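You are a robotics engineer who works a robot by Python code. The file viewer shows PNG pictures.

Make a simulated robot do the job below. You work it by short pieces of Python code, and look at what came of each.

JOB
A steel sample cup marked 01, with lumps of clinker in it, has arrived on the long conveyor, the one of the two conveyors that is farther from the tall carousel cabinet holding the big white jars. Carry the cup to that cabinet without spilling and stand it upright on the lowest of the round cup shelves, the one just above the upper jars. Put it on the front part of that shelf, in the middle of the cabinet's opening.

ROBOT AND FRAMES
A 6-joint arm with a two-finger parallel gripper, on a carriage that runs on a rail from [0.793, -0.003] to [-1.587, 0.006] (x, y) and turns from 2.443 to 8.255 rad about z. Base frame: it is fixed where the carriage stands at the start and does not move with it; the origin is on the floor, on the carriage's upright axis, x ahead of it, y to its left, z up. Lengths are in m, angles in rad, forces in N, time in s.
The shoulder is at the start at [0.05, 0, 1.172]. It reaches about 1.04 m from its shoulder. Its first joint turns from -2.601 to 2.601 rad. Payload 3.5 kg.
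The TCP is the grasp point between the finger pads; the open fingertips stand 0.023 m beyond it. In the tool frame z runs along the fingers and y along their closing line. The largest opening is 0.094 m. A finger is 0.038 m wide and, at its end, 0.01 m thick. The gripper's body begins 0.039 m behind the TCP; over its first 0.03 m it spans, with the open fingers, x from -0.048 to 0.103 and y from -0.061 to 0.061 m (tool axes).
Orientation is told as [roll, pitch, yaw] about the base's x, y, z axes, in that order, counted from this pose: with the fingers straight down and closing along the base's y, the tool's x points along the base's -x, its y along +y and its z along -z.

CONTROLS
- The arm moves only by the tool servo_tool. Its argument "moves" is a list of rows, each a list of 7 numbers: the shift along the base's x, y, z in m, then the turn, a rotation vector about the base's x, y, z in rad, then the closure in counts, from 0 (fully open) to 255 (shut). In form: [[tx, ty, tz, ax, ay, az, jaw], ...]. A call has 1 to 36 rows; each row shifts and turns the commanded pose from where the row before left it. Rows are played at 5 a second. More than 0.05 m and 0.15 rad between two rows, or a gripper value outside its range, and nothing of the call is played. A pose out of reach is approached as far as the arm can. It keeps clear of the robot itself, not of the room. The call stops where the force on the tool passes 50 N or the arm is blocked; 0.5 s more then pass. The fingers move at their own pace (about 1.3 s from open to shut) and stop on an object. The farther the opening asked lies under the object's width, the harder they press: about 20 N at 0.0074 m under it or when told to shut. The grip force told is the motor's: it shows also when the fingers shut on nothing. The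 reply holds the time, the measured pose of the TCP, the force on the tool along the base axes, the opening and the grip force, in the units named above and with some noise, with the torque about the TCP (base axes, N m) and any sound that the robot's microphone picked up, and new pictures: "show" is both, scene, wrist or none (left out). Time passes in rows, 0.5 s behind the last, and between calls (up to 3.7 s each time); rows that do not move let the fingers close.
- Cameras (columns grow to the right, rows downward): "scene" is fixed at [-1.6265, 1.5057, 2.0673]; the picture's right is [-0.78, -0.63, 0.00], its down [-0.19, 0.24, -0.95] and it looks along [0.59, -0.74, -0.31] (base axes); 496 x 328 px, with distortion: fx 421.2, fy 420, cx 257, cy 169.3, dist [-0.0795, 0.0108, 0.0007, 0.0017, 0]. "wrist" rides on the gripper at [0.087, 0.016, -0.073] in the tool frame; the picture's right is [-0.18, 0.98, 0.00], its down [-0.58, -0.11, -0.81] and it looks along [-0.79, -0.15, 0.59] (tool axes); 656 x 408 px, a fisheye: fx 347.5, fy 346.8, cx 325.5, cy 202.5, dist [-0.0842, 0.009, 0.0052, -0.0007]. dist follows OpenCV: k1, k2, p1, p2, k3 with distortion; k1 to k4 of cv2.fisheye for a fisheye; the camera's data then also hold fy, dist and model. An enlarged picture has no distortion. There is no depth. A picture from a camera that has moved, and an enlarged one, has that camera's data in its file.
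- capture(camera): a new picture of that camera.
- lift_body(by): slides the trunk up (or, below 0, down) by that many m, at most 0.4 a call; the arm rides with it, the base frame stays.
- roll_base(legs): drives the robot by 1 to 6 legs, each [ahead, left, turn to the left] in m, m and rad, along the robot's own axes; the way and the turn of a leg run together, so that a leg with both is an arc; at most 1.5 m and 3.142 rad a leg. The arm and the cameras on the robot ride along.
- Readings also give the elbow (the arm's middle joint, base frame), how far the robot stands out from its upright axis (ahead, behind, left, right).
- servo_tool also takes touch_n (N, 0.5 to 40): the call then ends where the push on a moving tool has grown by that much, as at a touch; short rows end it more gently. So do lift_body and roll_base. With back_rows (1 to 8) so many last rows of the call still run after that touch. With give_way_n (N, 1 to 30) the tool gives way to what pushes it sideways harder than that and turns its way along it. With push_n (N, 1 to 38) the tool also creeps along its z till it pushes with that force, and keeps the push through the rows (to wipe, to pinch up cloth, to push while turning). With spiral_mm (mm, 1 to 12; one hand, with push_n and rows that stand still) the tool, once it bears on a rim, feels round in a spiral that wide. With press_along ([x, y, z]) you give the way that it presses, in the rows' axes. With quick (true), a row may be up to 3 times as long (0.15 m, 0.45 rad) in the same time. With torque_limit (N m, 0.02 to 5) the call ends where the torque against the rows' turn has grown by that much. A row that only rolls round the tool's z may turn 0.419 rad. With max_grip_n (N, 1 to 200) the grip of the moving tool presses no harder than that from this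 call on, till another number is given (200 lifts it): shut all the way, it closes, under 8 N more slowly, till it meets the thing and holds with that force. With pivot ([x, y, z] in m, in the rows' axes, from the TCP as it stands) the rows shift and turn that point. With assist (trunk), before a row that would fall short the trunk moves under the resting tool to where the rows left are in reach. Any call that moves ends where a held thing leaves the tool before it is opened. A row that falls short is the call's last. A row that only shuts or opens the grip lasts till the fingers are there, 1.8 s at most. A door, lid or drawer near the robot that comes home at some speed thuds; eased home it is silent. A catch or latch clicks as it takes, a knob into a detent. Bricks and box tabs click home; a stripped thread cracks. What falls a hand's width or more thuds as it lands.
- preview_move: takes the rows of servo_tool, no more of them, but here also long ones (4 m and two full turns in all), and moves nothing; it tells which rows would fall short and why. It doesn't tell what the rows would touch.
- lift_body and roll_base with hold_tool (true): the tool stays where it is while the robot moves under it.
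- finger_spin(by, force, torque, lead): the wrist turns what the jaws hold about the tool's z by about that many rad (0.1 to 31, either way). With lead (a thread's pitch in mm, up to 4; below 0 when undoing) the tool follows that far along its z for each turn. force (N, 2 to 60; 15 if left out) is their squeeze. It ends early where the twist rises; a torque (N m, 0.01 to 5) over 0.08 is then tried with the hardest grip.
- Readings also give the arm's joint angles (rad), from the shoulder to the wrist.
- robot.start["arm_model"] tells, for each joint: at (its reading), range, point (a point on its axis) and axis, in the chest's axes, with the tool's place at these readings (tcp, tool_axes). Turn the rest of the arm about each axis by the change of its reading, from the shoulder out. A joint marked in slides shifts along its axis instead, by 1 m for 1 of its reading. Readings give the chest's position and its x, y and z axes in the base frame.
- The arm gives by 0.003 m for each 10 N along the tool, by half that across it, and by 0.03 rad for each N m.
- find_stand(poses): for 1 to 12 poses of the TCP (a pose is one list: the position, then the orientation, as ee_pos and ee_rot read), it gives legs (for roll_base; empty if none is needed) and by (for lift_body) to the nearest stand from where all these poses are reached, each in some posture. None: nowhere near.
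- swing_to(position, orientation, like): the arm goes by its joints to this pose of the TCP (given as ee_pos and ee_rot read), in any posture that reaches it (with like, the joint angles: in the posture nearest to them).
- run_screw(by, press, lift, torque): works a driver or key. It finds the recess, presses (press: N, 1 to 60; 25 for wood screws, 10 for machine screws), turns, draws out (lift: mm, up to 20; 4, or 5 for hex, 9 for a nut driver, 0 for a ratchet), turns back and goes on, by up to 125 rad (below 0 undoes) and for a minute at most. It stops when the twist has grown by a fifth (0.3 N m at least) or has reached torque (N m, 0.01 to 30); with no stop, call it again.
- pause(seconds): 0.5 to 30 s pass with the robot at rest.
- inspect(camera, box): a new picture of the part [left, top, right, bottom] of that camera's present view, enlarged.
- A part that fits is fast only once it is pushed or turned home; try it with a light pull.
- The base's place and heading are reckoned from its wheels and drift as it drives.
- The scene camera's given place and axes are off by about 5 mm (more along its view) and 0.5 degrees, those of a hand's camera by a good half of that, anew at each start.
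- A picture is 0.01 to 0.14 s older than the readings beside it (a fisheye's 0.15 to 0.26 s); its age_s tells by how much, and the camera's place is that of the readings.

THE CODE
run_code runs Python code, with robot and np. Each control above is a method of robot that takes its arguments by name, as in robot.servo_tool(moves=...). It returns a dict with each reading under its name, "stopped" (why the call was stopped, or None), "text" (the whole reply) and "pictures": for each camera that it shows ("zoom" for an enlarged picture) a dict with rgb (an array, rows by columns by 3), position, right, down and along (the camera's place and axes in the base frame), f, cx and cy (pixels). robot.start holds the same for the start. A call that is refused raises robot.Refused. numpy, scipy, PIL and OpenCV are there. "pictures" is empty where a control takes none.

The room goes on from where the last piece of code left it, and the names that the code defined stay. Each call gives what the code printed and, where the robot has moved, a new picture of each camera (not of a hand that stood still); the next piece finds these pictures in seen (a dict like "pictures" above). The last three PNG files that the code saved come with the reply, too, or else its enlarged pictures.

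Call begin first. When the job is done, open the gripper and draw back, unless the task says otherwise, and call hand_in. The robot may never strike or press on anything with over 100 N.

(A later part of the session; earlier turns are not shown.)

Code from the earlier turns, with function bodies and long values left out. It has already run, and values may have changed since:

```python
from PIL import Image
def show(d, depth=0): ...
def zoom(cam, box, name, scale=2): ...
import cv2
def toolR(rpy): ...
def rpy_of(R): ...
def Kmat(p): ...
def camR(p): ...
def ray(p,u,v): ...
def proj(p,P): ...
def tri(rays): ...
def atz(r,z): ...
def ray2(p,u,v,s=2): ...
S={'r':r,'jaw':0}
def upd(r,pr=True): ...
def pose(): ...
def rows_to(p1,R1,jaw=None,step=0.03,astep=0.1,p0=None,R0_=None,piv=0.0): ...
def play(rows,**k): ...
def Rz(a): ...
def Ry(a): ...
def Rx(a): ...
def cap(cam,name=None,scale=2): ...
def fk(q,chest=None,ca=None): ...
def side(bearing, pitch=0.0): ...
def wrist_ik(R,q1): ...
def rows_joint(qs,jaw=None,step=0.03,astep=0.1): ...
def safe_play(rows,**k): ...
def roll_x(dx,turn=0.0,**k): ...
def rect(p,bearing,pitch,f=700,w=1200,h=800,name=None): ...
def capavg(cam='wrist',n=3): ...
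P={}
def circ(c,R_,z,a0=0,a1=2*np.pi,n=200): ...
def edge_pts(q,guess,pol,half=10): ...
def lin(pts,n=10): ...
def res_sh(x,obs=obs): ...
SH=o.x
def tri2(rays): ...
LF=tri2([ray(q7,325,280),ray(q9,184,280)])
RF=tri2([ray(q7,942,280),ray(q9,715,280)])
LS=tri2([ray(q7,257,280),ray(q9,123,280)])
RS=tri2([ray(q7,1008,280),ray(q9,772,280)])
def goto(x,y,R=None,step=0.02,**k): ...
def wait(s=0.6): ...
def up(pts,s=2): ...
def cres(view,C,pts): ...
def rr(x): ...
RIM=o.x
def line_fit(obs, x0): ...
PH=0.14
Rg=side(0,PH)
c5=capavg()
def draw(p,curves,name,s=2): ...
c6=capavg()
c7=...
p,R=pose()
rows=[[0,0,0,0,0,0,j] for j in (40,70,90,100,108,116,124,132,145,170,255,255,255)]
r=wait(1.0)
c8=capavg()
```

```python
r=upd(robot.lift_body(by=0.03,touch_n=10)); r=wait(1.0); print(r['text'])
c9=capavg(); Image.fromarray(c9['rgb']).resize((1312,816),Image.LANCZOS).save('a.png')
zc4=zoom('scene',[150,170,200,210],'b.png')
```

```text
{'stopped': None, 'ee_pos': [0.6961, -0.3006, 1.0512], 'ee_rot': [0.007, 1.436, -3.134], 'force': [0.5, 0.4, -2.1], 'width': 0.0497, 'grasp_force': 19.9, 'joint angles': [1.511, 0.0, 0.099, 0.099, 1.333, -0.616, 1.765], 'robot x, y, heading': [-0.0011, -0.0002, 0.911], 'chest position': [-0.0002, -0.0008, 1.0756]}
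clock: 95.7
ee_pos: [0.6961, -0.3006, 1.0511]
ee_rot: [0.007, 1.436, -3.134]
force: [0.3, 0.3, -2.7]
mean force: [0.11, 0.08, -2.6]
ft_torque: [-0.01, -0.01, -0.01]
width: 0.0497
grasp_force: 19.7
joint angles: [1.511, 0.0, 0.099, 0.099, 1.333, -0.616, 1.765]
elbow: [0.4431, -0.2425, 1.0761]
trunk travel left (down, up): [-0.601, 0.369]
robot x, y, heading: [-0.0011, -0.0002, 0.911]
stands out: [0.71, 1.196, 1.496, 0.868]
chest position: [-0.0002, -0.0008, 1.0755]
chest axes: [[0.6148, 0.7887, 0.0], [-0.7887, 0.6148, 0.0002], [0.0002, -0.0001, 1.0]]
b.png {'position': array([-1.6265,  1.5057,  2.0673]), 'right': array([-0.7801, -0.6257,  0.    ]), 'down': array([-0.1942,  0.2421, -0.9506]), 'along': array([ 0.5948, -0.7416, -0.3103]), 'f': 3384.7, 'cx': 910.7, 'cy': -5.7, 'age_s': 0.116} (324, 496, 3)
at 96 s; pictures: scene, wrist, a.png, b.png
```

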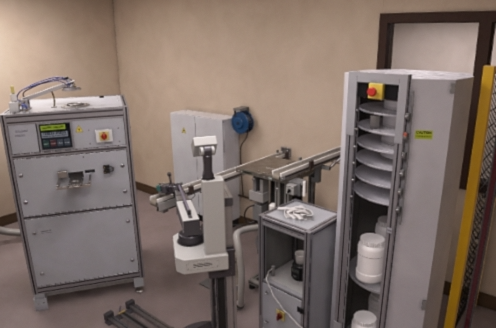

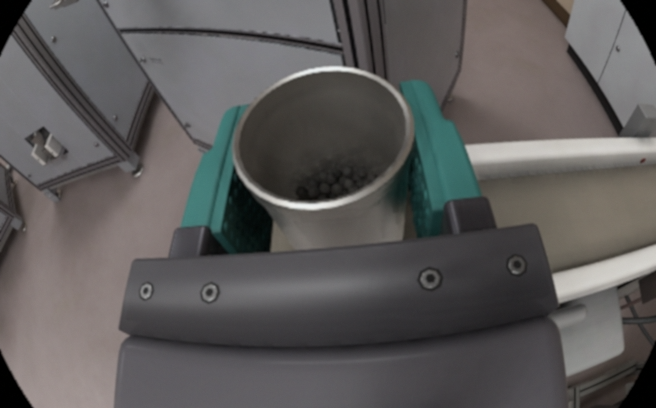

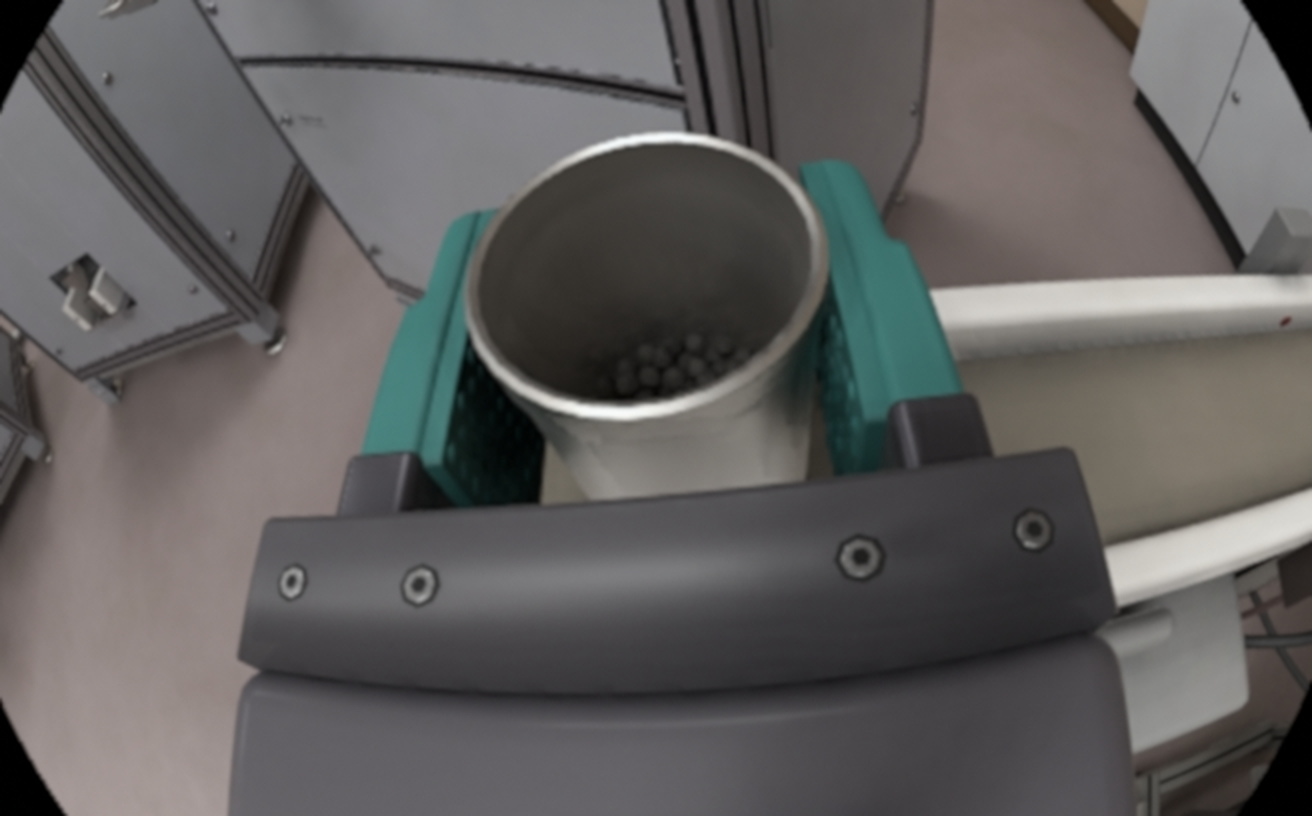

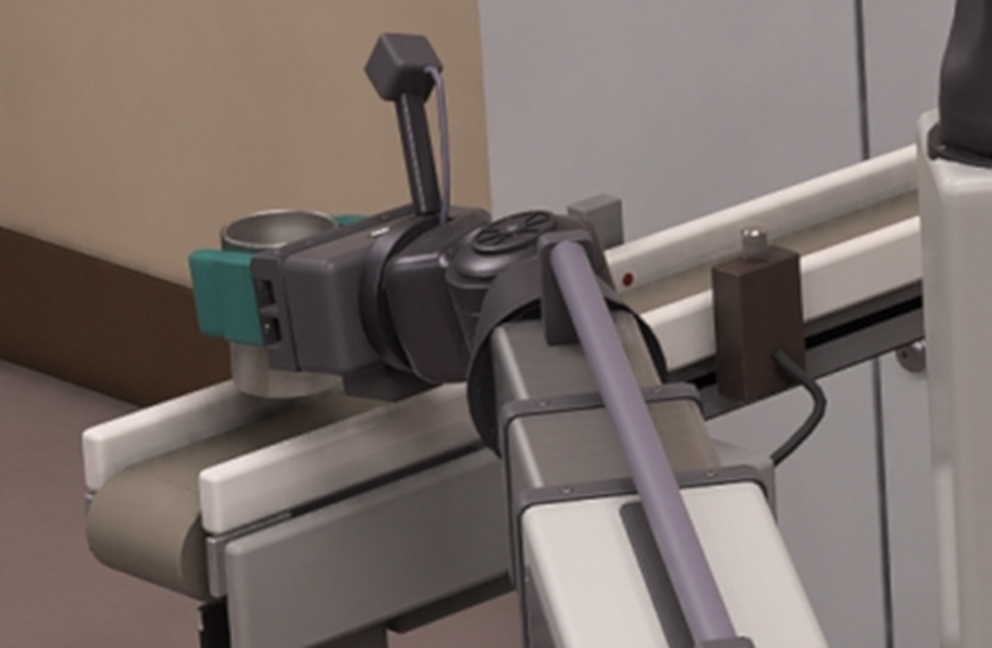

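```python
r=upd(robot.lift_body(by=0.25)); wait()
r=goto(0.55,-0.235,Rg,step=0.015); wait()
r=upd(robot.roll_base(legs=[[0,0,-1.1]],touch_n=15)); print(r['text'])
```

```text
{'stopped': None, 'ee_pos': [0.6957, -0.2994, 1.3029], 'ee_rot': [0.007, 1.436, -3.134], 'force': [-0.2, 0.2, -1.9], 'width': 0.0497, 'grasp_force': 19.8, 'joint angles': [1.51, 0.0, 0.099, 0.099, 1.333, -0.614, 1.765], 'robot x, y, heading': [-0.0011, -0.0002, 0.911], 'chest position': [-0.0005, 0.0006, 1.3271]}
{'stopped': None, 'ee_pos': [0.5513, -0.2356, 1.3018], 'ee_rot': [0.009, 1.436, -3.132], 'force': [0.2, -0.5, -2.9], 'width': 0.0497, 'grasp_force': 20.1, 'joint angles': [1.574, 0.0, 0.023, 0.023, 1.353, -0.677, 1.742], 'robot x, y, heading': [-0.0011, -0.0002, 0.911], 'chest position': [-0.0003, 0.0005, 1.3253]}
{'stopped': None, 'ee_pos': [0.0384, -0.5976, 1.3009], 'ee_rot': [-0.02, 1.426, 2.022], 'force': [-0.2, 0.2, -2.2], 'width': 0.0497, 'grasp_force': 20.4, 'joint angles': [1.574, 0.0, 0.023, 0.023, 1.339, -0.681, 1.754], 'robot x, y, heading': [-0.0026, -0.001, -0.189], 'chest position': [-0.0021, 0.0008, 1.3268]}
clock: 112.0
ee_pos: [0.0384, -0.5976, 1.3009]
ee_rot: [-0.02, 1.426, 2.022]
force: [-0.2, 0.2, -2.2]
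ft_torque: [0.01, 0.01, 0.0]
width: 0.0497
grasp_force: 20.4
joint angles: [1.574, 0.0, 0.023, 0.023, 1.339, -0.681, 1.754]
elbow: [-0.0214, -0.3465, 1.3262]
trunk travel left (down, up): [-0.851, 0.119]
robot x, y, heading: [-0.0026, -0.001, -0.189]
stands out: [1.008, 1.788, 0.308, 0.621]
chest position: [-0.0021, 0.0008, 1.3268]
chest axes: [[0.9815, -0.1916, 0.0], [0.1916, 0.9815, 0.0001], [0.0, -0.0001, 1.0]]
at 112 s; pictures: scene, wrist
```

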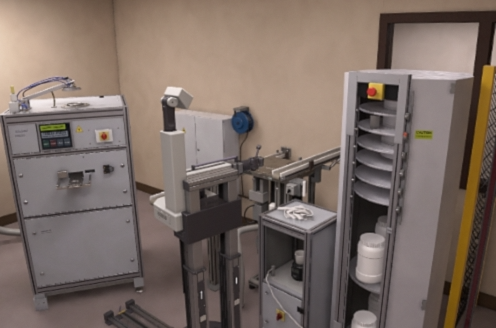

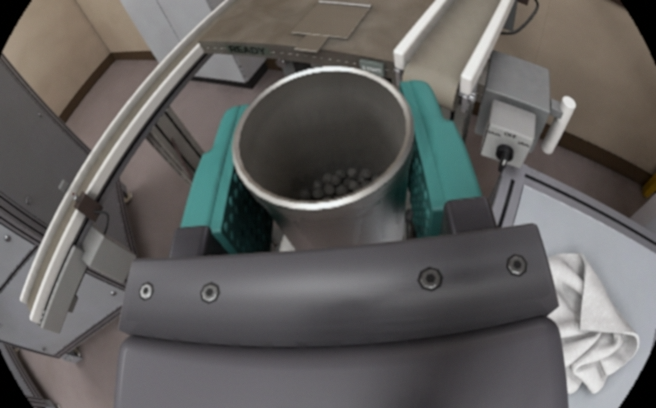

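```python
r=upd(robot.roll_base(legs=[[0,0,-0.92]],touch_n=15)); wait()
r=goto(-0.45,-0.35,side(np.radians(-105),PH),step=0.015); wait()
print(S['r']['text'])
```

```text
{'stopped': None, 'ee_pos': [-0.4551, -0.3917, 1.302], 'ee_rot': [-0.019, 1.426, 1.094], 'force': [-0.6, -0.6, -2.5], 'width': 0.0497, 'grasp_force': 19.8, 'joint angles': [1.574, 0.0, 0.023, 0.023, 1.339, -0.681, 1.754], 'robot x, y, heading': [0.0031, -0.0023, -1.121], 'chest position': [-0.0022, 0.0008, 1.3268]}
{'stopped': None, 'ee_pos': [-0.4491, -0.3496, 1.3011], 'ee_rot': [-0.024, 1.429, 1.284], 'force': [-1.1, -0.6, -3.0], 'width': 0.0497, 'grasp_force': 20.5, 'joint angles': [1.705, 0.0, 0.024, 0.024, 1.403, -0.998, 1.665], 'robot x, y, heading': [0.0031, -0.0023, -1.121], 'chest position': [-0.0023, 0.001, 1.3268]}
clock: 122.7
ee_pos: [-0.4491, -0.3501, 1.301]
ee_rot: [-0.022, 1.431, 1.288]
force: [0.1, -0.8, -2.0]
mean force: [-0.08, -0.01, -2.28]
ft_torque: [0.04, 0.02, -0.01]
width: 0.0497
grasp_force: 19.7
joint angles: [1.705, 0.0, 0.024, 0.024, 1.403, -0.997, 1.665]
elbow: [-0.3101, -0.1575, 1.3228]
trunk travel left (down, up): [-0.851, 0.119]
robot x, y, heading: [0.0031, -0.0023, -1.121]
stands out: [0.551, 0.901, 0.954, 1.667]
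chest position: [-0.0022, 0.0008, 1.3268]
chest axes: [[0.4371, -0.8994, -0.0001], [0.8994, 0.4371, 0.0001], [-0.0001, -0.0001, 1.0]]
at 123 s; pictures: scene, wrist
```

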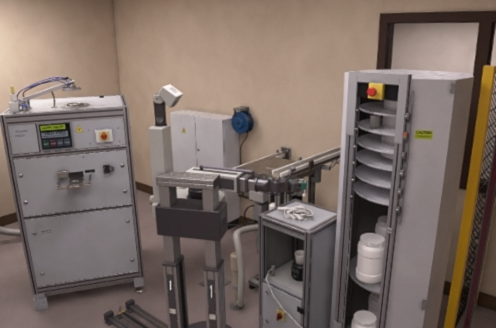

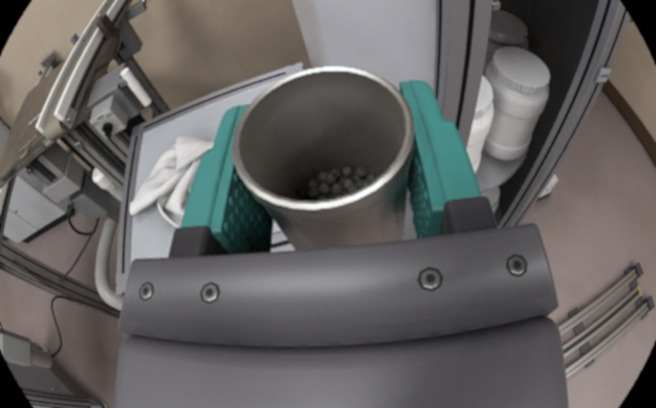

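```python
r=roll_x(-0.345,touch_n=15); wait()
r=upd(robot.lift_body(by=0.08)); wait()
def seg(a,b,n=30): return np.linspace(a,b,n)
def cab_curves():
    cs=[]
    for k in range(3):
        cs.append((circ(SH[:2],SH[2],SH[3]+k*SH[5],0.6,2.3,60),(255,0,0)))
        cs.append((circ(SH[:2],SH[2],SH[3]+k*SH[5]-SH[4],0.6,2.3,60),(255,255,0)))
    for P_ in (LF,RF,LS,RS): cs.append((seg([*P_,1.0],[*P_,1.45],46),(0,255,0)))
    cs.append((np.array([P[k][0] for k in ('L1','L3','R1','R2')]+[(P['L1'][0]+P['L3'][0])/2]),(255,0,255)))
    return cs
d1=capavg(); draw(d1,cab_curves(),'a.png'); print(d1['position'])
```

```text
{'stopped': None, 'ee_pos': [-0.7941, -0.3499, 1.3028], 'ee_rot': [-0.023, 1.433, 1.29], 'force': [-0.4, -0.3, -2.9], 'width': 0.0497, 'grasp_force': 19.5, 'joint angles': [1.705, 0.0, 0.024, 0.024, 1.405, -0.998, 1.665], 'robot x, y, heading': [-0.3504, 0.003, -1.117], 'chest position': [-0.3471, 0.0008, 1.3267]}
{'stopped': None, 'ee_pos': [-0.7944, -0.3485, 1.3833], 'ee_rot': [-0.023, 1.433, 1.288], 'force': [0.4, 0.3, -2.2], 'width': 0.0497, 'grasp_force': 19.8, 'joint angles': [1.705, 0.0, 0.024, 0.024, 1.403, -0.998, 1.665], 'robot x, y, heading': [-0.3505, 0.003, -1.117], 'chest position': [-0.3473, 0.0002, 1.4066]}
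[-0.7949 -0.2888  1.4785]
at 133 s; pictures: scene, wrist, a.png
```

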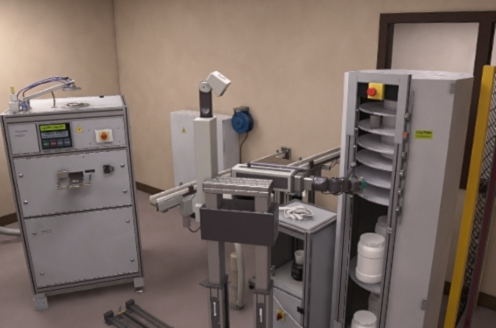

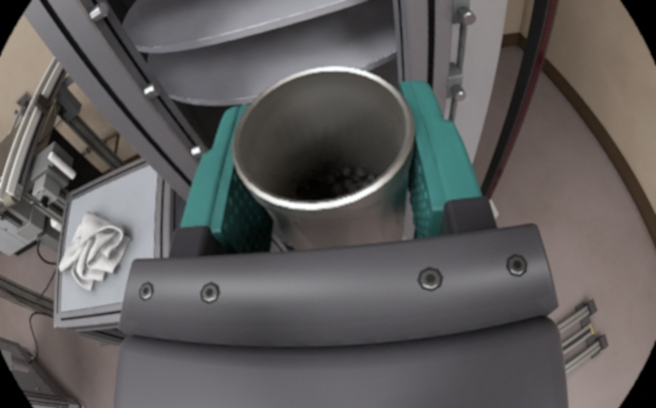

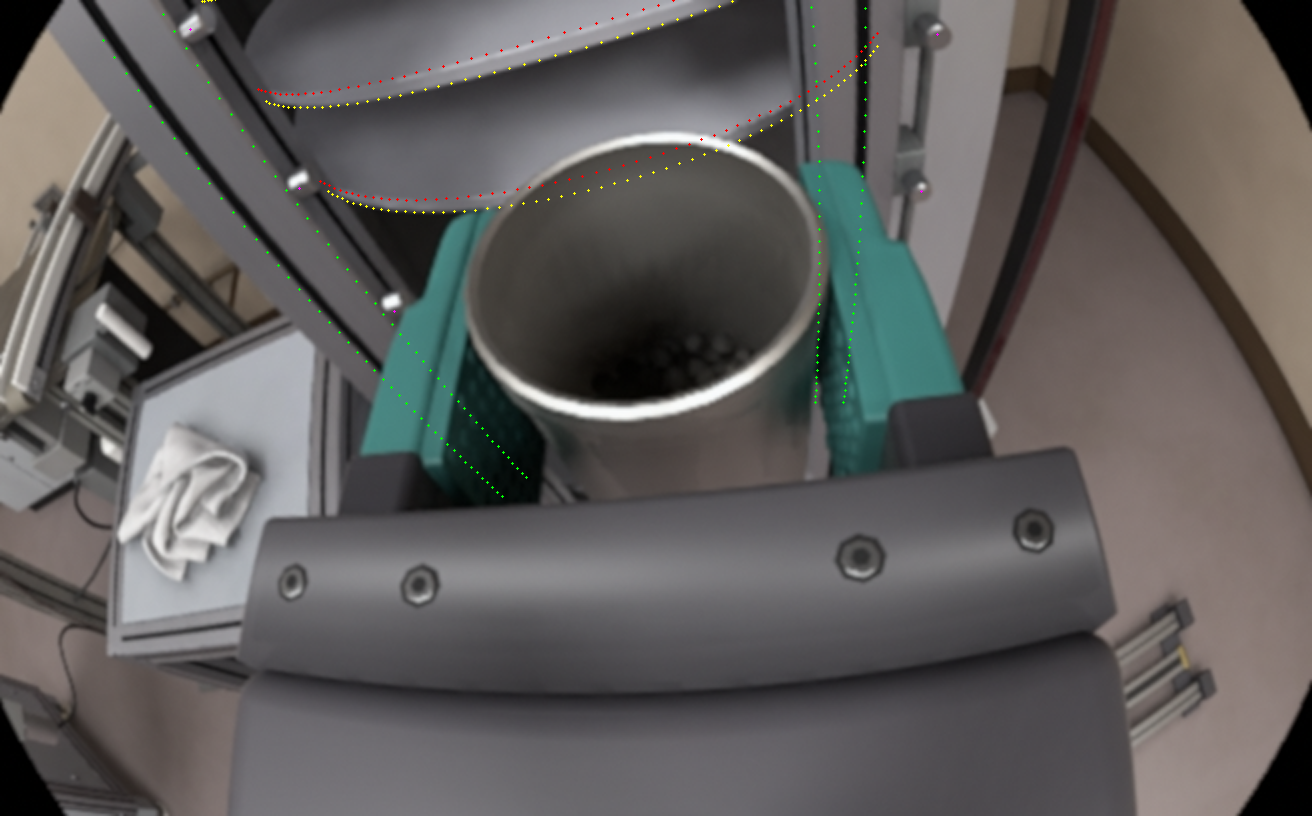

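```python
BE=np.radians(-97); Rp=side(BE,PH); u=np.array([np.cos(BE),np.sin(BE)])
T=np.array([-0.801,-0.6485])
sedge=[s for s in np.linspace(0,0.1,1001) if np.linalg.norm(T-s*u-SH[:2])>=SH[2]][0]; E=T-sedge*u; print('edge',E,sedge)
def tcp_for(depth): return E+(depth-0.004)*u   # depth of cup axis inside the shelf edge
a=tcp_for(-0.15); r=goto(*a,Rp,step=0.012); wait()
r=upd(robot.lift_body(by=float(1.271-pose()[0][2]),touch_n=6)); wait()
a=tcp_for(-0.065); r=goto(*a,Rp,step=0.01,touch_n=4); wait(1.0); print(S['r']['text'])
d2=capavg(); draw(d2,cab_curves(),'a.png')
zs=zoom('scene',[335,165,405,215],'b.png')
```

```text
edge [-0.7948 -0.5978] 0.0511
{'stopped': None, 'ee_pos': [-0.7743, -0.4454, 1.383], 'ee_rot': [0.006, 1.437, 1.452], 'force': [0.0, -0.1, -2.5], 'width': 0.0497, 'grasp_force': 20.0, 'joint angles': [1.527, 0.0, 0.044, 0.044, 1.405, -0.953, 1.667], 'robot x, y, heading': [-0.3505, 0.003, -1.117], 'chest position': [-0.3484, 0.001, 1.4062]}
{'stopped': None, 'ee_pos': [-0.7737, -0.4462, 1.2738], 'ee_rot': [0.006, 1.431, 1.452], 'force': [0.9, -0.3, -2.4], 'width': 0.0497, 'grasp_force': 20.0, 'joint angles': [1.527, 0.0, 0.044, 0.044, 1.398, -0.953, 1.67], 'robot x, y, heading': [-0.3505, 0.003, -1.117], 'chest position': [-0.3477, 0.0007, 1.2974]}
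{'stopped': None, 'ee_pos': [-0.7875, -0.5276, 1.2722], 'ee_rot': [0.007, 1.432, 1.459], 'force': [-0.2, -0.4, -2.6], 'width': 0.0497, 'grasp_force': 20.0, 'joint angles': [1.407, 0.0, 0.072, 0.072, 1.388, -0.843, 1.693], 'robot x, y, heading': [-0.3505, 0.003, -1.117], 'chest position': [-0.346, 0.0013, 1.295]}
clock: 149.4
ee_pos: [-0.7875, -0.5277, 1.2721]
ee_rot: [0.007, 1.432, 1.459]
force: [0.9, -0.3, -3.1]
mean force: [0.02, -0.06, -2.48]
ft_torque: [0.01, 0.03, 0.0]
width: 0.0497
grasp_force: 19.4
joint angles: [1.407, 0.0, 0.072, 0.072, 1.388, -0.843, 1.693]
elbow: [-0.6871, -0.3032, 1.2983]
trunk travel left (down, up): [-0.821, 0.149]
robot x, y, heading: [-0.3505, 0.003, -1.117]
stands out: [0.706, 0.751, 1.265, 1.354]
chest position: [-0.346, 0.0013, 1.295]
chest axes: [[0.4389, -0.8985, -0.0001], [0.8985, 0.4389, 0.0001], [-0.0001, -0.0001, 1.0]]
b.png {'position': array([-1.6265,  1.5057,  2.0673]), 'right': array([-0.7801, -0.6257,  0.    ]), 'down': array([-0.1942,  0.2421, -0.9506]), 'along': array([ 0.5948, -0.7416, -0.3103]), 'f': 2697.2, 'cx': -480.4, 'cy': 28.0, 'age_s': 0.129} (324, 496, 3)
at 149 s; pictures: scene, wrist, a.png, b.png
```

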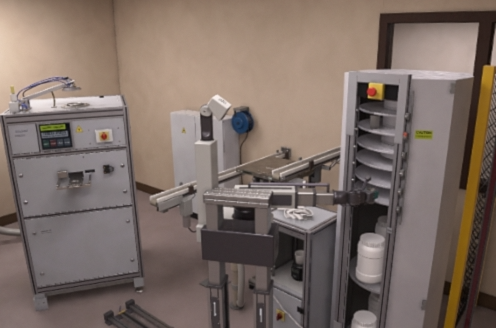

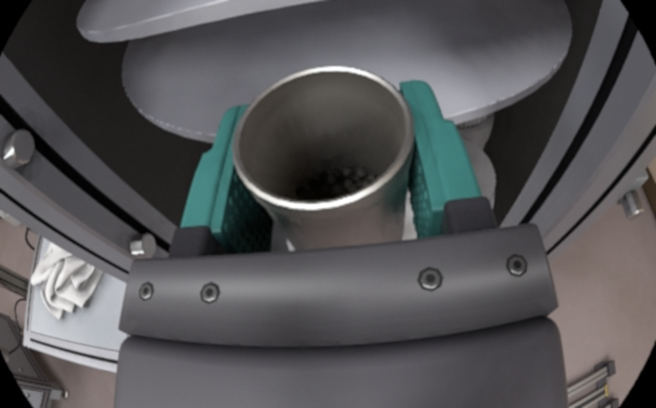

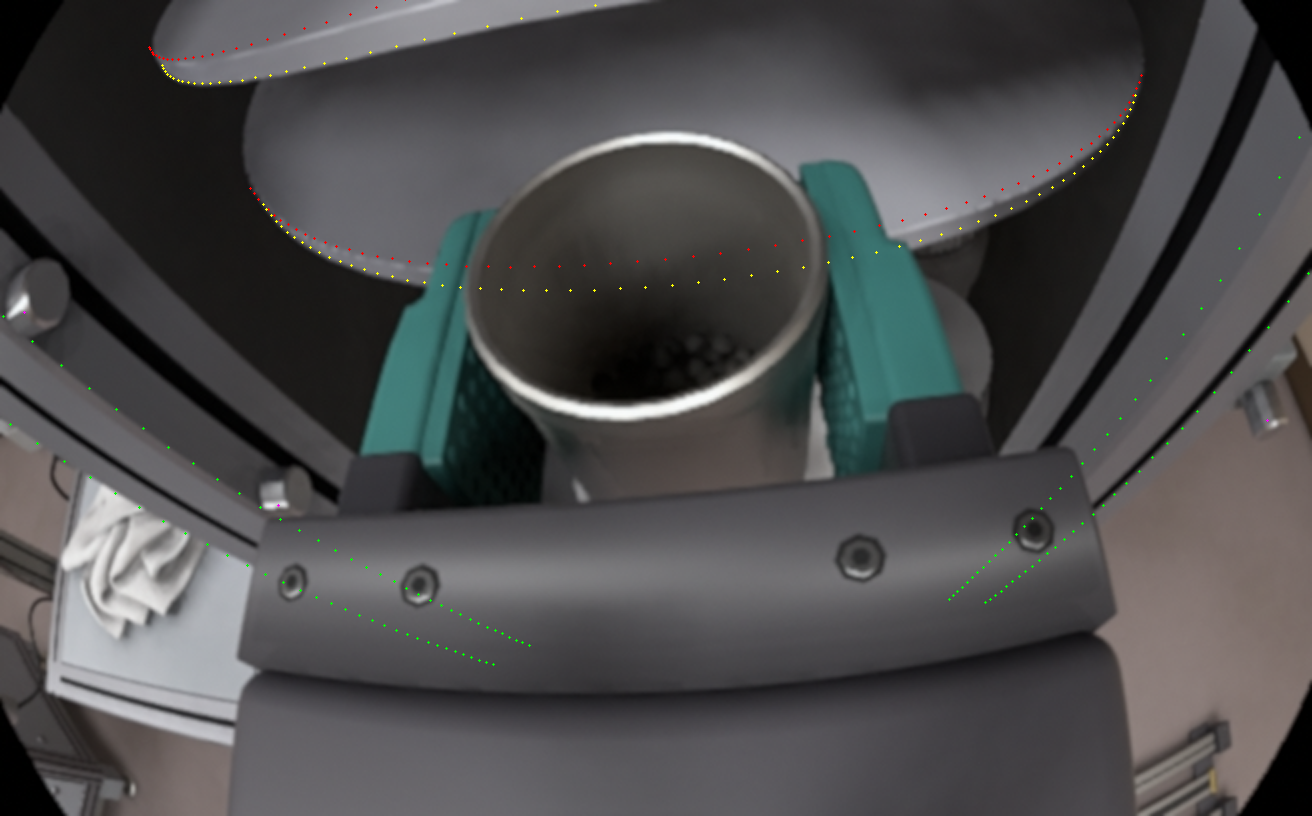

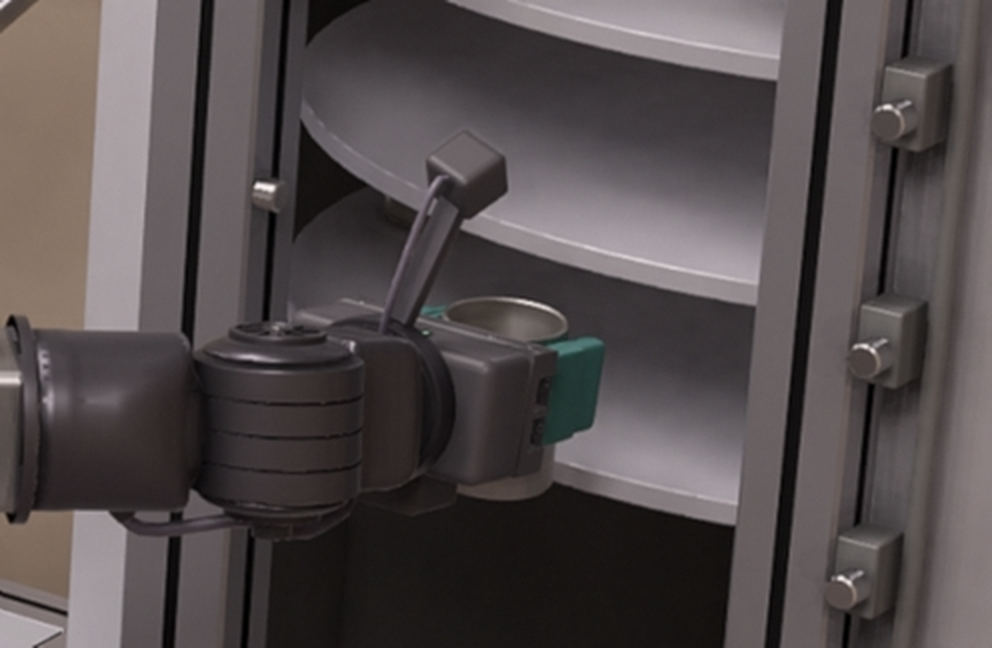

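```python
print(pose()[0])
r=upd(robot.lift_body(by=-0.001,touch_n=5)); wait()
a=tcp_for(-0.033); r=goto(*a,Rp,step=0.005,touch_n=3); wait(); print(pose()[0])
zs=zoom('scene',[345,172,395,208],'a.png')
if not r['stopped']:
    a=tcp_for(-0.012); r=goto(*a,Rp,step=0.002,touch_n=2.5); wait(1.0); print(S['r']['text'])
d3=capavg(); draw(d3,cab_curves(),'b.png')
zs=zoom('scene',[345,172,395,208],'c.png')
```

```text
[-0.7875 -0.5277  1.2721]
{'stopped': None, 'ee_pos': [-0.7875, -0.5277, 1.2722], 'ee_rot': [0.007, 1.432, 1.459], 'force': [-0.6, 0.3, -2.5], 'width': 0.0497, 'grasp_force': 19.6, 'joint angles': [1.407, 0.0, 0.072, 0.072, 1.388, -0.843, 1.693], 'robot x, y, heading': [-0.3505, 0.003, -1.117], 'chest position': [-0.346, 0.0013, 1.295]}
{'stopped': None, 'ee_pos': [-0.7909, -0.5614, 1.2716], 'ee_rot': [-0.036, 1.427, 1.407], 'force': [0.9, 0.5, -2.4], 'width': 0.0497, 'grasp_force': 19.5, 'joint angles': [1.36, 0.0, 0.082, 0.082, 1.367, -0.789, 1.721], 'robot x, y, heading': [-0.3505, 0.003, -1.117], 'chest position': [-0.3474, 0.0003, 1.2965]}
[-0.7908 -0.5614  1.2715]
a.png {'position': array([-1.6265,  1.5057,  2.0673]), 'right': array([-0.7801, -0.6257,  0.    ]), 'down': array([-0.1942,  0.2421, -0.9506]), 'along': array([ 0.5948, -0.7416, -0.3103]), 'f': 3752.6, 'cx': -764.2, 'cy': -24.4, 'age_s': 0.134} (324, 496, 3)
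{'stopped': None, 'ee_pos': [-0.7943, -0.5818, 1.2733], 'ee_rot': [0.003, 1.434, 1.454], 'force': [0.2, 0.5, -2.5], 'width': 0.0497, 'grasp_force': 20.0, 'joint angles': [1.337, 0.0, 0.091, 0.091, 1.375, -0.773, 1.71], 'robot x, y, heading': [-0.3505, 0.003, -1.117], 'chest position': [-0.3475, 0.0003, 1.2964]}
clock: 156.8
ee_pos: [-0.7942, -0.5817, 1.2734]
ee_rot: [0.001, 1.434, 1.454]
force: [-0.6, 0.1, -2.2]
mean force: [-0.09, 0.11, -2.4]
ft_torque: [-0.01, -0.03, 0.02]
width: 0.0497
grasp_force: 20.1
joint angles: [1.337, 0.0, 0.091, 0.091, 1.375, -0.773, 1.71]
elbow: [-0.6964, -0.3501, 1.298]
trunk travel left (down, up): [-0.82, 0.15]
robot x, y, heading: [-0.3505, 0.003, -1.117]
stands out: [0.706, 0.751, 1.265, 1.354]
chest position: [-0.3474, 0.0003, 1.2964]
chest axes: [[0.4389, -0.8985, -0.0001], [0.8985, 0.4389, 0.0001], [-0.0001, -0.0001, 1.0]]
c.png {'position': array([-1.6265,  1.5057,  2.0673]), 'right': array([-0.7801, -0.6257,  0.    ]), 'down': array([-0.1942,  0.2421, -0.9506]), 'along': array([ 0.5948, -0.7416, -0.3103]), 'f': 3752.6, 'cx': -764.2, 'cy': -24.4, 'age_s': 0.13} (324, 496, 3)
at 157 s; pictures: scene, wrist, a.png, b.png, c.png
```

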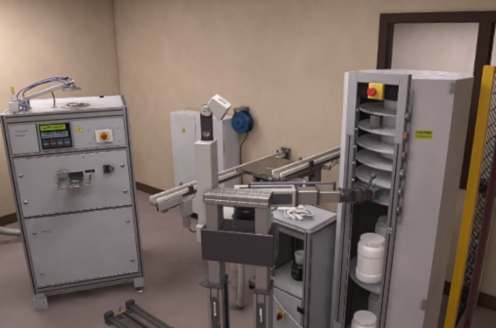

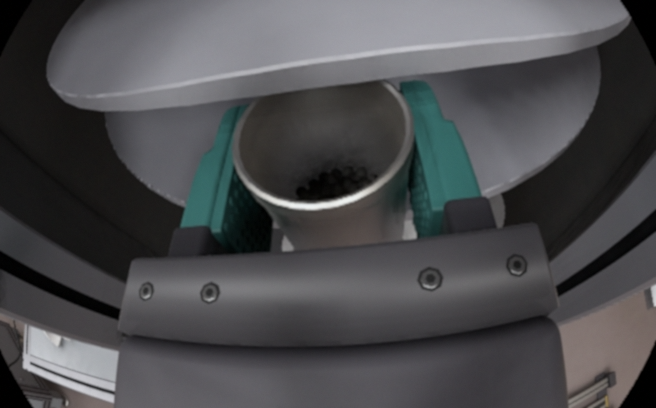

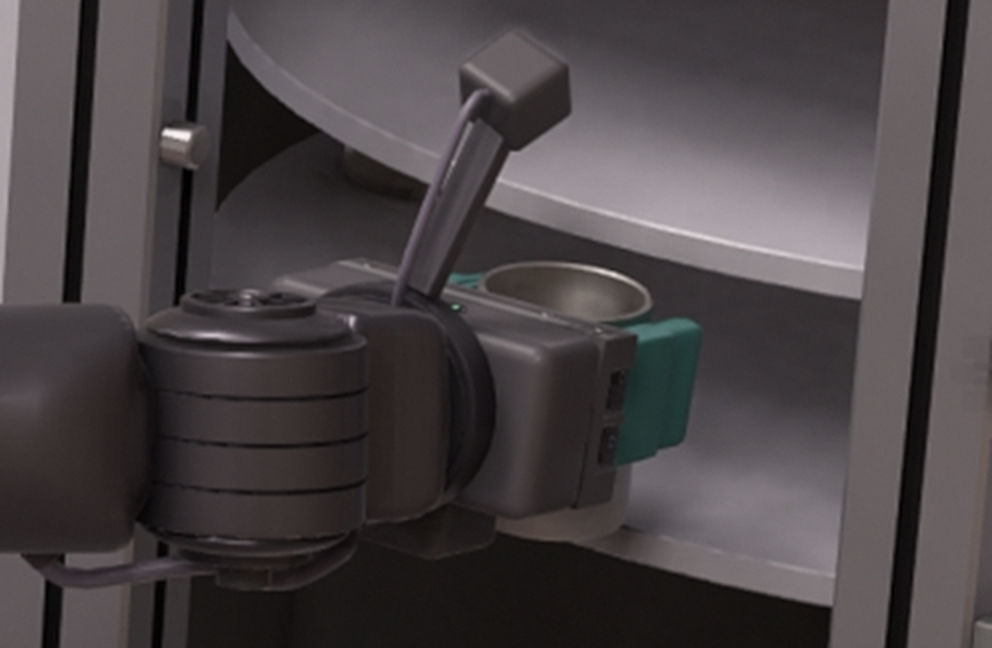

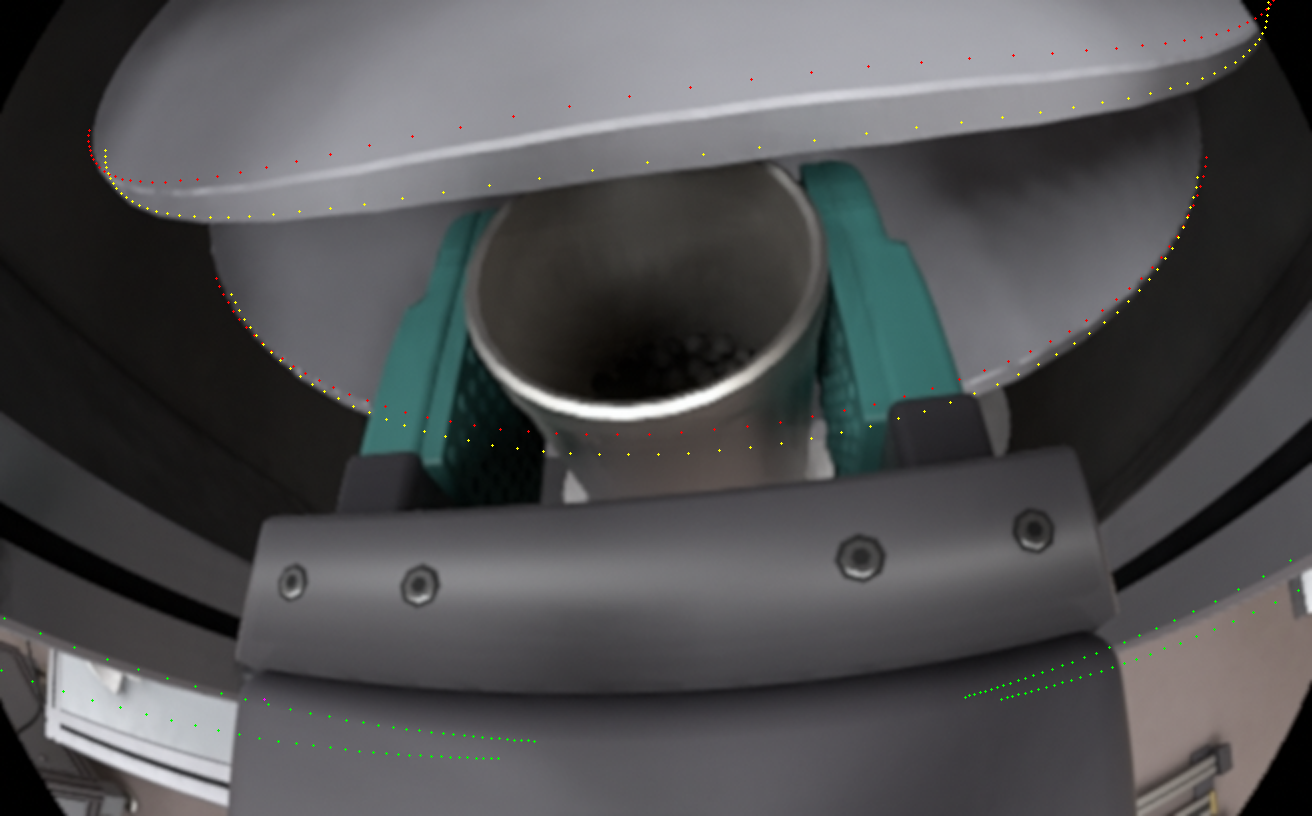

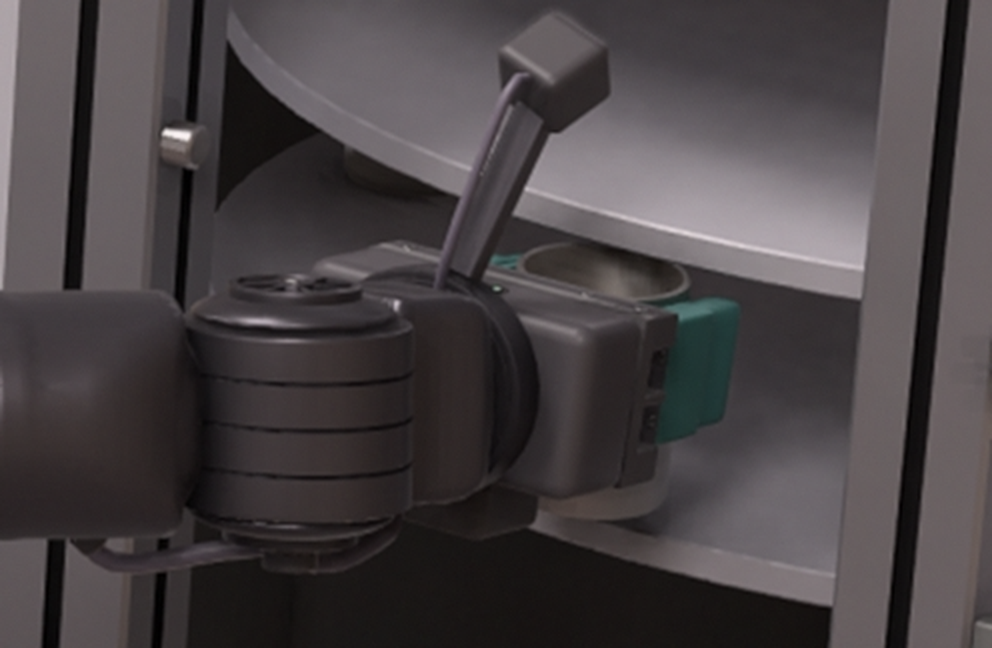

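```python
r=upd(robot.lift_body(by=-0.003,touch_n=3)); wait(0.8); print(pose()[0],S['r'].get('mean force'))
a=tcp_for(0.031); r=goto(*a,Rp,step=0.003,touch_n=2.5); wait(1.0); print(S['r']['text'])
d4=capavg(); draw(d4,cab_curves(),'b.png')
zs=zoom('scene',[345,172,395,208],'c.png')
```

```text
{'stopped': None, 'ee_pos': [-0.7939, -0.5829, 1.2707], 'ee_rot': [0.003, 1.438, 1.452], 'force': [-0.2, 0.2, -2.0], 'width': 0.0497, 'grasp_force': 20.1, 'joint angles': [1.337, 0.0, 0.091, 0.091, 1.381, -0.773, 1.707], 'robot x, y, heading': [-0.3505, 0.003, -1.117], 'chest position': [-0.3464, -0.0006, 1.292]}
[-0.7939 -0.5829  1.271 ] [-0.17, 0.27, -2.25]
{'stopped': None, 'ee_pos': [-0.7981, -0.6227, 1.2693], 'ee_rot': [0.047, 1.429, 1.497], 'force': [0.0, -0.3, -2.1], 'width': 0.0497, 'grasp_force': 19.4, 'joint angles': [1.29, 0.0, 0.105, 0.105, 1.358, -0.726, 1.724], 'robot x, y, heading': [-0.3505, 0.003, -1.117], 'chest position': [-0.3464, -0.0006, 1.2922]}
clock: 162.9
ee_pos: [-0.7982, -0.6227, 1.2693]
ee_rot: [0.047, 1.429, 1.497]
force: [-0.6, 0.4, -2.0]
mean force: [0.03, 0.21, -2.37]
ft_torque: [0.01, 0.02, 0.01]
width: 0.0497
grasp_force: 20.0
joint angles: [1.29, 0.0, 0.105, 0.105, 1.356, -0.726, 1.724]
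elbow: [-0.7028, -0.3879, 1.2919]
trunk travel left (down, up): [-0.817, 0.153]
robot x, y, heading: [-0.3505, 0.003, -1.117]
stands out: [0.706, 0.751, 1.265, 1.354]
chest position: [-0.3464, -0.0006, 1.2922]
chest axes: [[0.4389, -0.8985, -0.0001], [0.8985, 0.4389, 0.0001], [-0.0001, -0.0001, 1.0]]
c.png {'position': array([-1.6265,  1.5057,  2.0673]), 'right': array([-0.7801, -0.6257,  0.    ]), 'down': array([-0.1942,  0.2421, -0.9506]), 'along': array([ 0.5948, -0.7416, -0.3103]), 'f': 3752.6, 'cx': -764.2, 'cy': -24.4, 'age_s': 0.106} (324, 496, 3)
at 163 s; pictures: scene, wrist, b.png, c.png
```

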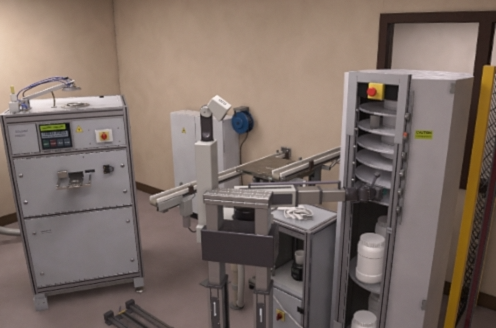

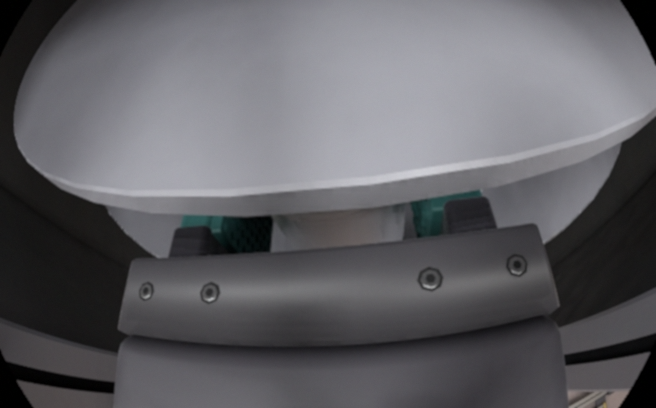

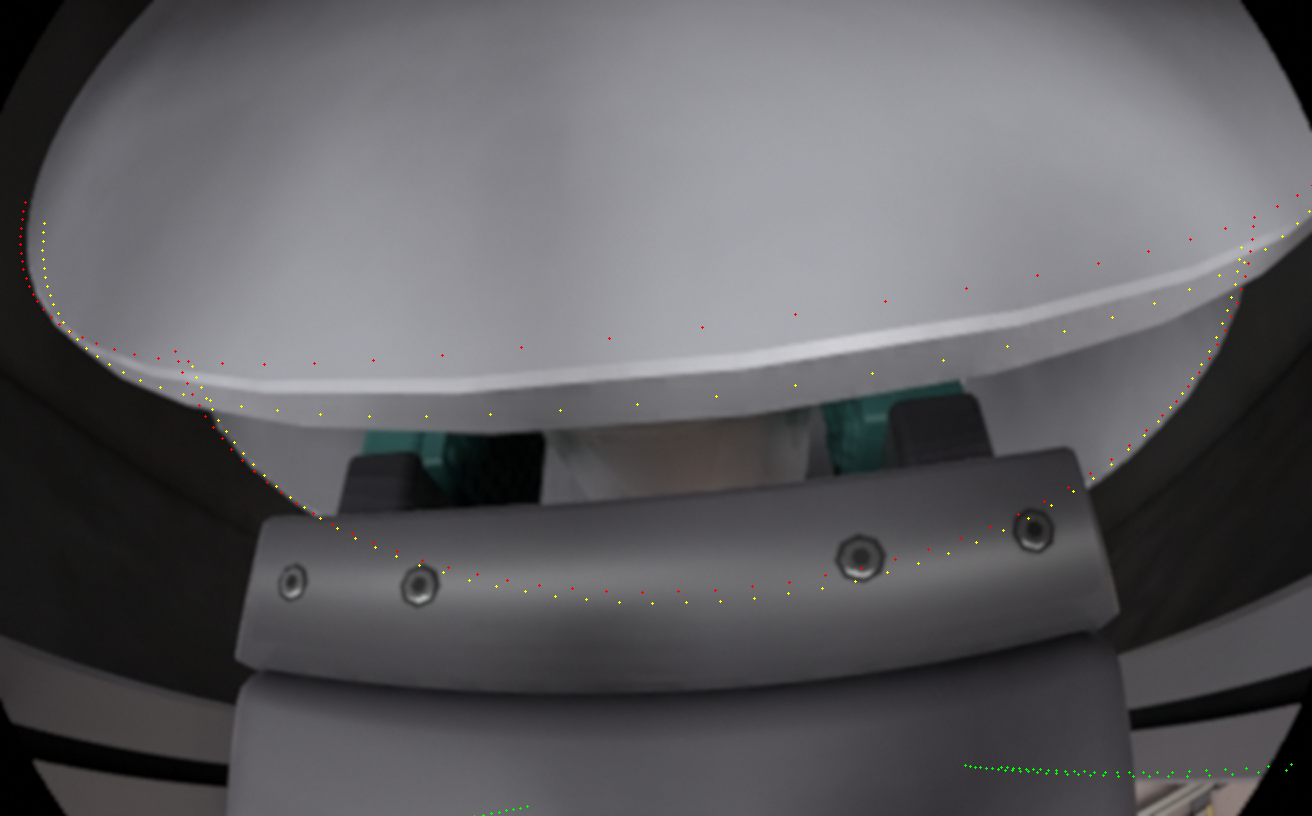

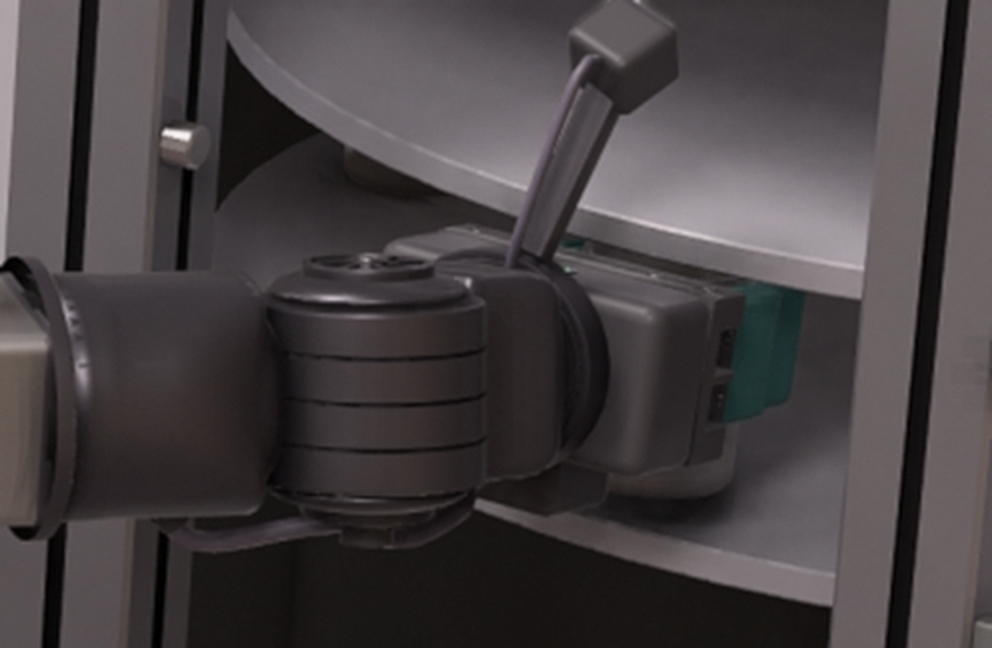

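```python
def fz(s=1.0):
    r=wait(s); print('z',r['ee_pos'],'chest',r['chest position'][2],'F',r['mean force'],'T',r['ft_torque'],'rot',r['ee_rot']); return r['mean force'][2]
r=upd(robot.lift_body(by=-0.003,touch_n=1.5)); f=fz()
for i in range(5):
    if f>-1.5 or r['stopped']: break
    r=upd(robot.lift_body(by=-0.002,touch_n=1.5)); f=fz()
zs=zoom('scene',[345,172,395,208],'c.png')
```

```text
{'stopped': None, 'ee_pos': [-0.7985, -0.6239, 1.2654], 'ee_rot': [0.047, 1.429, 1.497], 'force': [0.3, -0.1, -2.6], 'width': 0.0497, 'grasp_force': 19.0, 'joint angles': [1.29, 0.0, 0.106, 0.106, 1.358, -0.726, 1.724], 'robot x, y, heading': [-0.3505, 0.003, -1.117], 'chest position': [-0.3476, 0.0013, 1.2895]}
z [-0.7985, -0.6238, 1.2656] chest 1.2897 F [-0.13, 0.05, -2.28] T [0.0, 0.0, 0.02] rot [0.047, 1.429, 1.497]
{'stopped': None, 'ee_pos': [-0.7985, -0.6232, 1.263], 'ee_rot': [0.047, 1.429, 1.497], 'force': [0.4, -0.8, -3.0], 'width': 0.0497, 'grasp_force': 20.2, 'joint angles': [1.29, 0.0, 0.106, 0.105, 1.358, -0.726, 1.724], 'robot x, y, heading': [-0.3505, 0.003, -1.117], 'chest position': [-0.3475, 0.0012, 1.2872]}
z [-0.7984, -0.623, 1.2632] chest 1.2874 F [0.18, 0.09, -2.43] T [0.03, 0.0, 0.01] rot [0.047, 1.429, 1.497]
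{'stopped': 'the force on the tool changed by as much as was asked; the commanded pose is now the measured one', 'ee_pos': [-0.7977, -0.6225, 1.2623], 'ee_rot': [0.05, 1.43, 1.5], 'force': [0.1, -0.1, -1.8], 'width': 0.0497, 'grasp_force': 19.7, 'joint angles': [1.29, 0.0, 0.105, 0.105, 1.356, -0.726, 1.724], 'robot x, y, heading': [-0.3505, 0.003, -1.117], 'chest position': [-0.3469, 0.0011, 1.2866]}
z [-0.7977, -0.6225, 1.2623] chest 1.2866 F [0.1, -0.28, -1.22] T [-0.03, 0.06, 0.01] rot [0.05, 1.43, 1.5]
c.png {'position': array([-1.6265,  1.5057,  2.0673]), 'right': array([-0.7801, -0.6257,  0.    ]), 'down': array([-0.1942,  0.2421, -0.9506]), 'along': array([ 0.5948, -0.7416, -0.3103]), 'f': 3752.6, 'cx': -764.2, 'cy': -24.4, 'age_s': 0.107} (324, 496, 3)
at 169 s; pictures: scene, wrist, c.png
```

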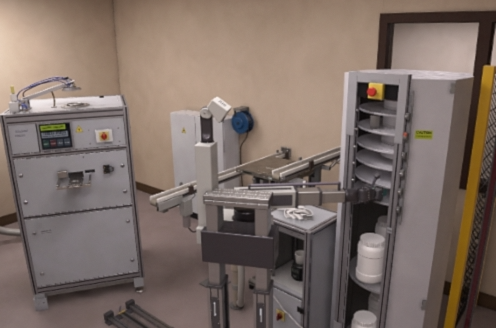

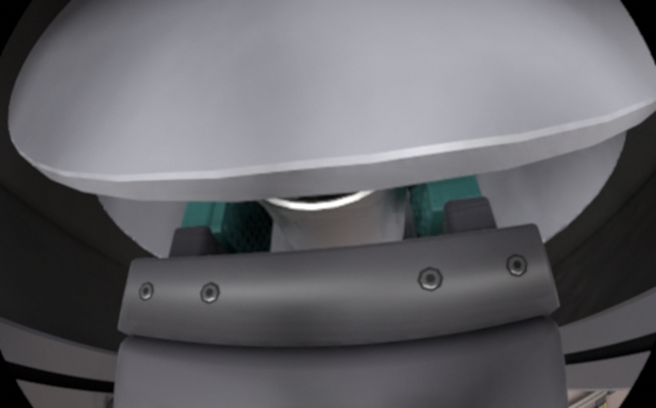

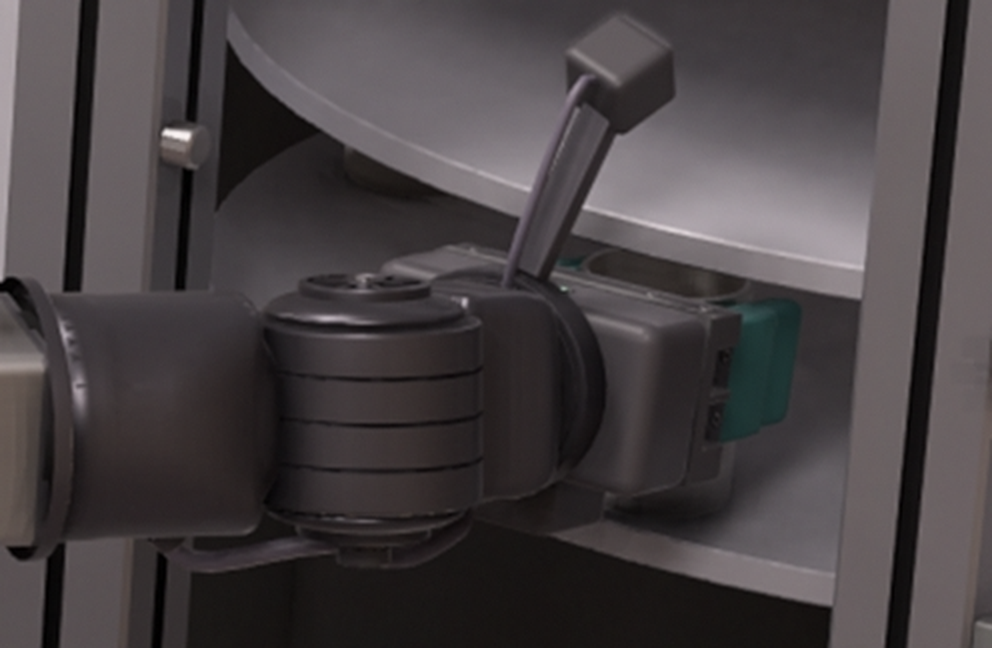

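```python
r=upd(robot.lift_body(by=0.003,touch_n=4)); f=fz()
a=tcp_for(0.051); print(a); r=goto(*a,Rp,step=0.002,touch_n=2.5); f=fz()
zs=zoom('scene',[345,172,395,208],'c.png')
```

```text
{'stopped': None, 'ee_pos': [-0.7984, -0.624, 1.2652], 'ee_rot': [0.045, 1.43, 1.498], 'force': [0.0, -0.3, -2.8], 'width': 0.0497, 'grasp_force': 19.4, 'joint angles': [1.288, 0.0, 0.105, 0.105, 1.358, -0.726, 1.724], 'robot x, y, heading': [-0.3505, 0.003, -1.117], 'chest position': [-0.3461, 0.0008, 1.2892]}
z [-0.7984, -0.624, 1.2651] chest 1.289 F [0.07, 0.0, -2.01] T [0.02, -0.02, 0.03] rot [0.045, 1.43, 1.498]
[-0.8005 -0.6444]
{'stopped': None, 'ee_pos': [-0.8003, -0.644, 1.2649], 'ee_rot': [0.002, 1.427, 1.447], 'force': [-0.9, -0.9, -2.3], 'width': 0.0497, 'grasp_force': 19.5, 'joint angles': [1.265, 0.0, 0.113, 0.113, 1.347, -0.696, 1.744], 'robot x, y, heading': [-0.3505, 0.003, -1.117], 'chest position': [-0.3462, 0.0008, 1.289]}
z [-0.8002, -0.644, 1.265] chest 1.289 F [-0.19, 0.01, -2.32] T [0.04, 0.0, 0.0] rot [0.002, 1.428, 1.447]
c.png {'position': array([-1.6265,  1.5057,  2.0673]), 'right': array([-0.7801, -0.6257,  0.    ]), 'down': array([-0.1942,  0.2421, -0.9506]), 'along': array([ 0.5948, -0.7416, -0.3103]), 'f': 3752.6, 'cx': -764.2, 'cy': -24.4, 'age_s': 0.115} (324, 496, 3)
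at 174 s; pictures: scene, wrist, c.png
```

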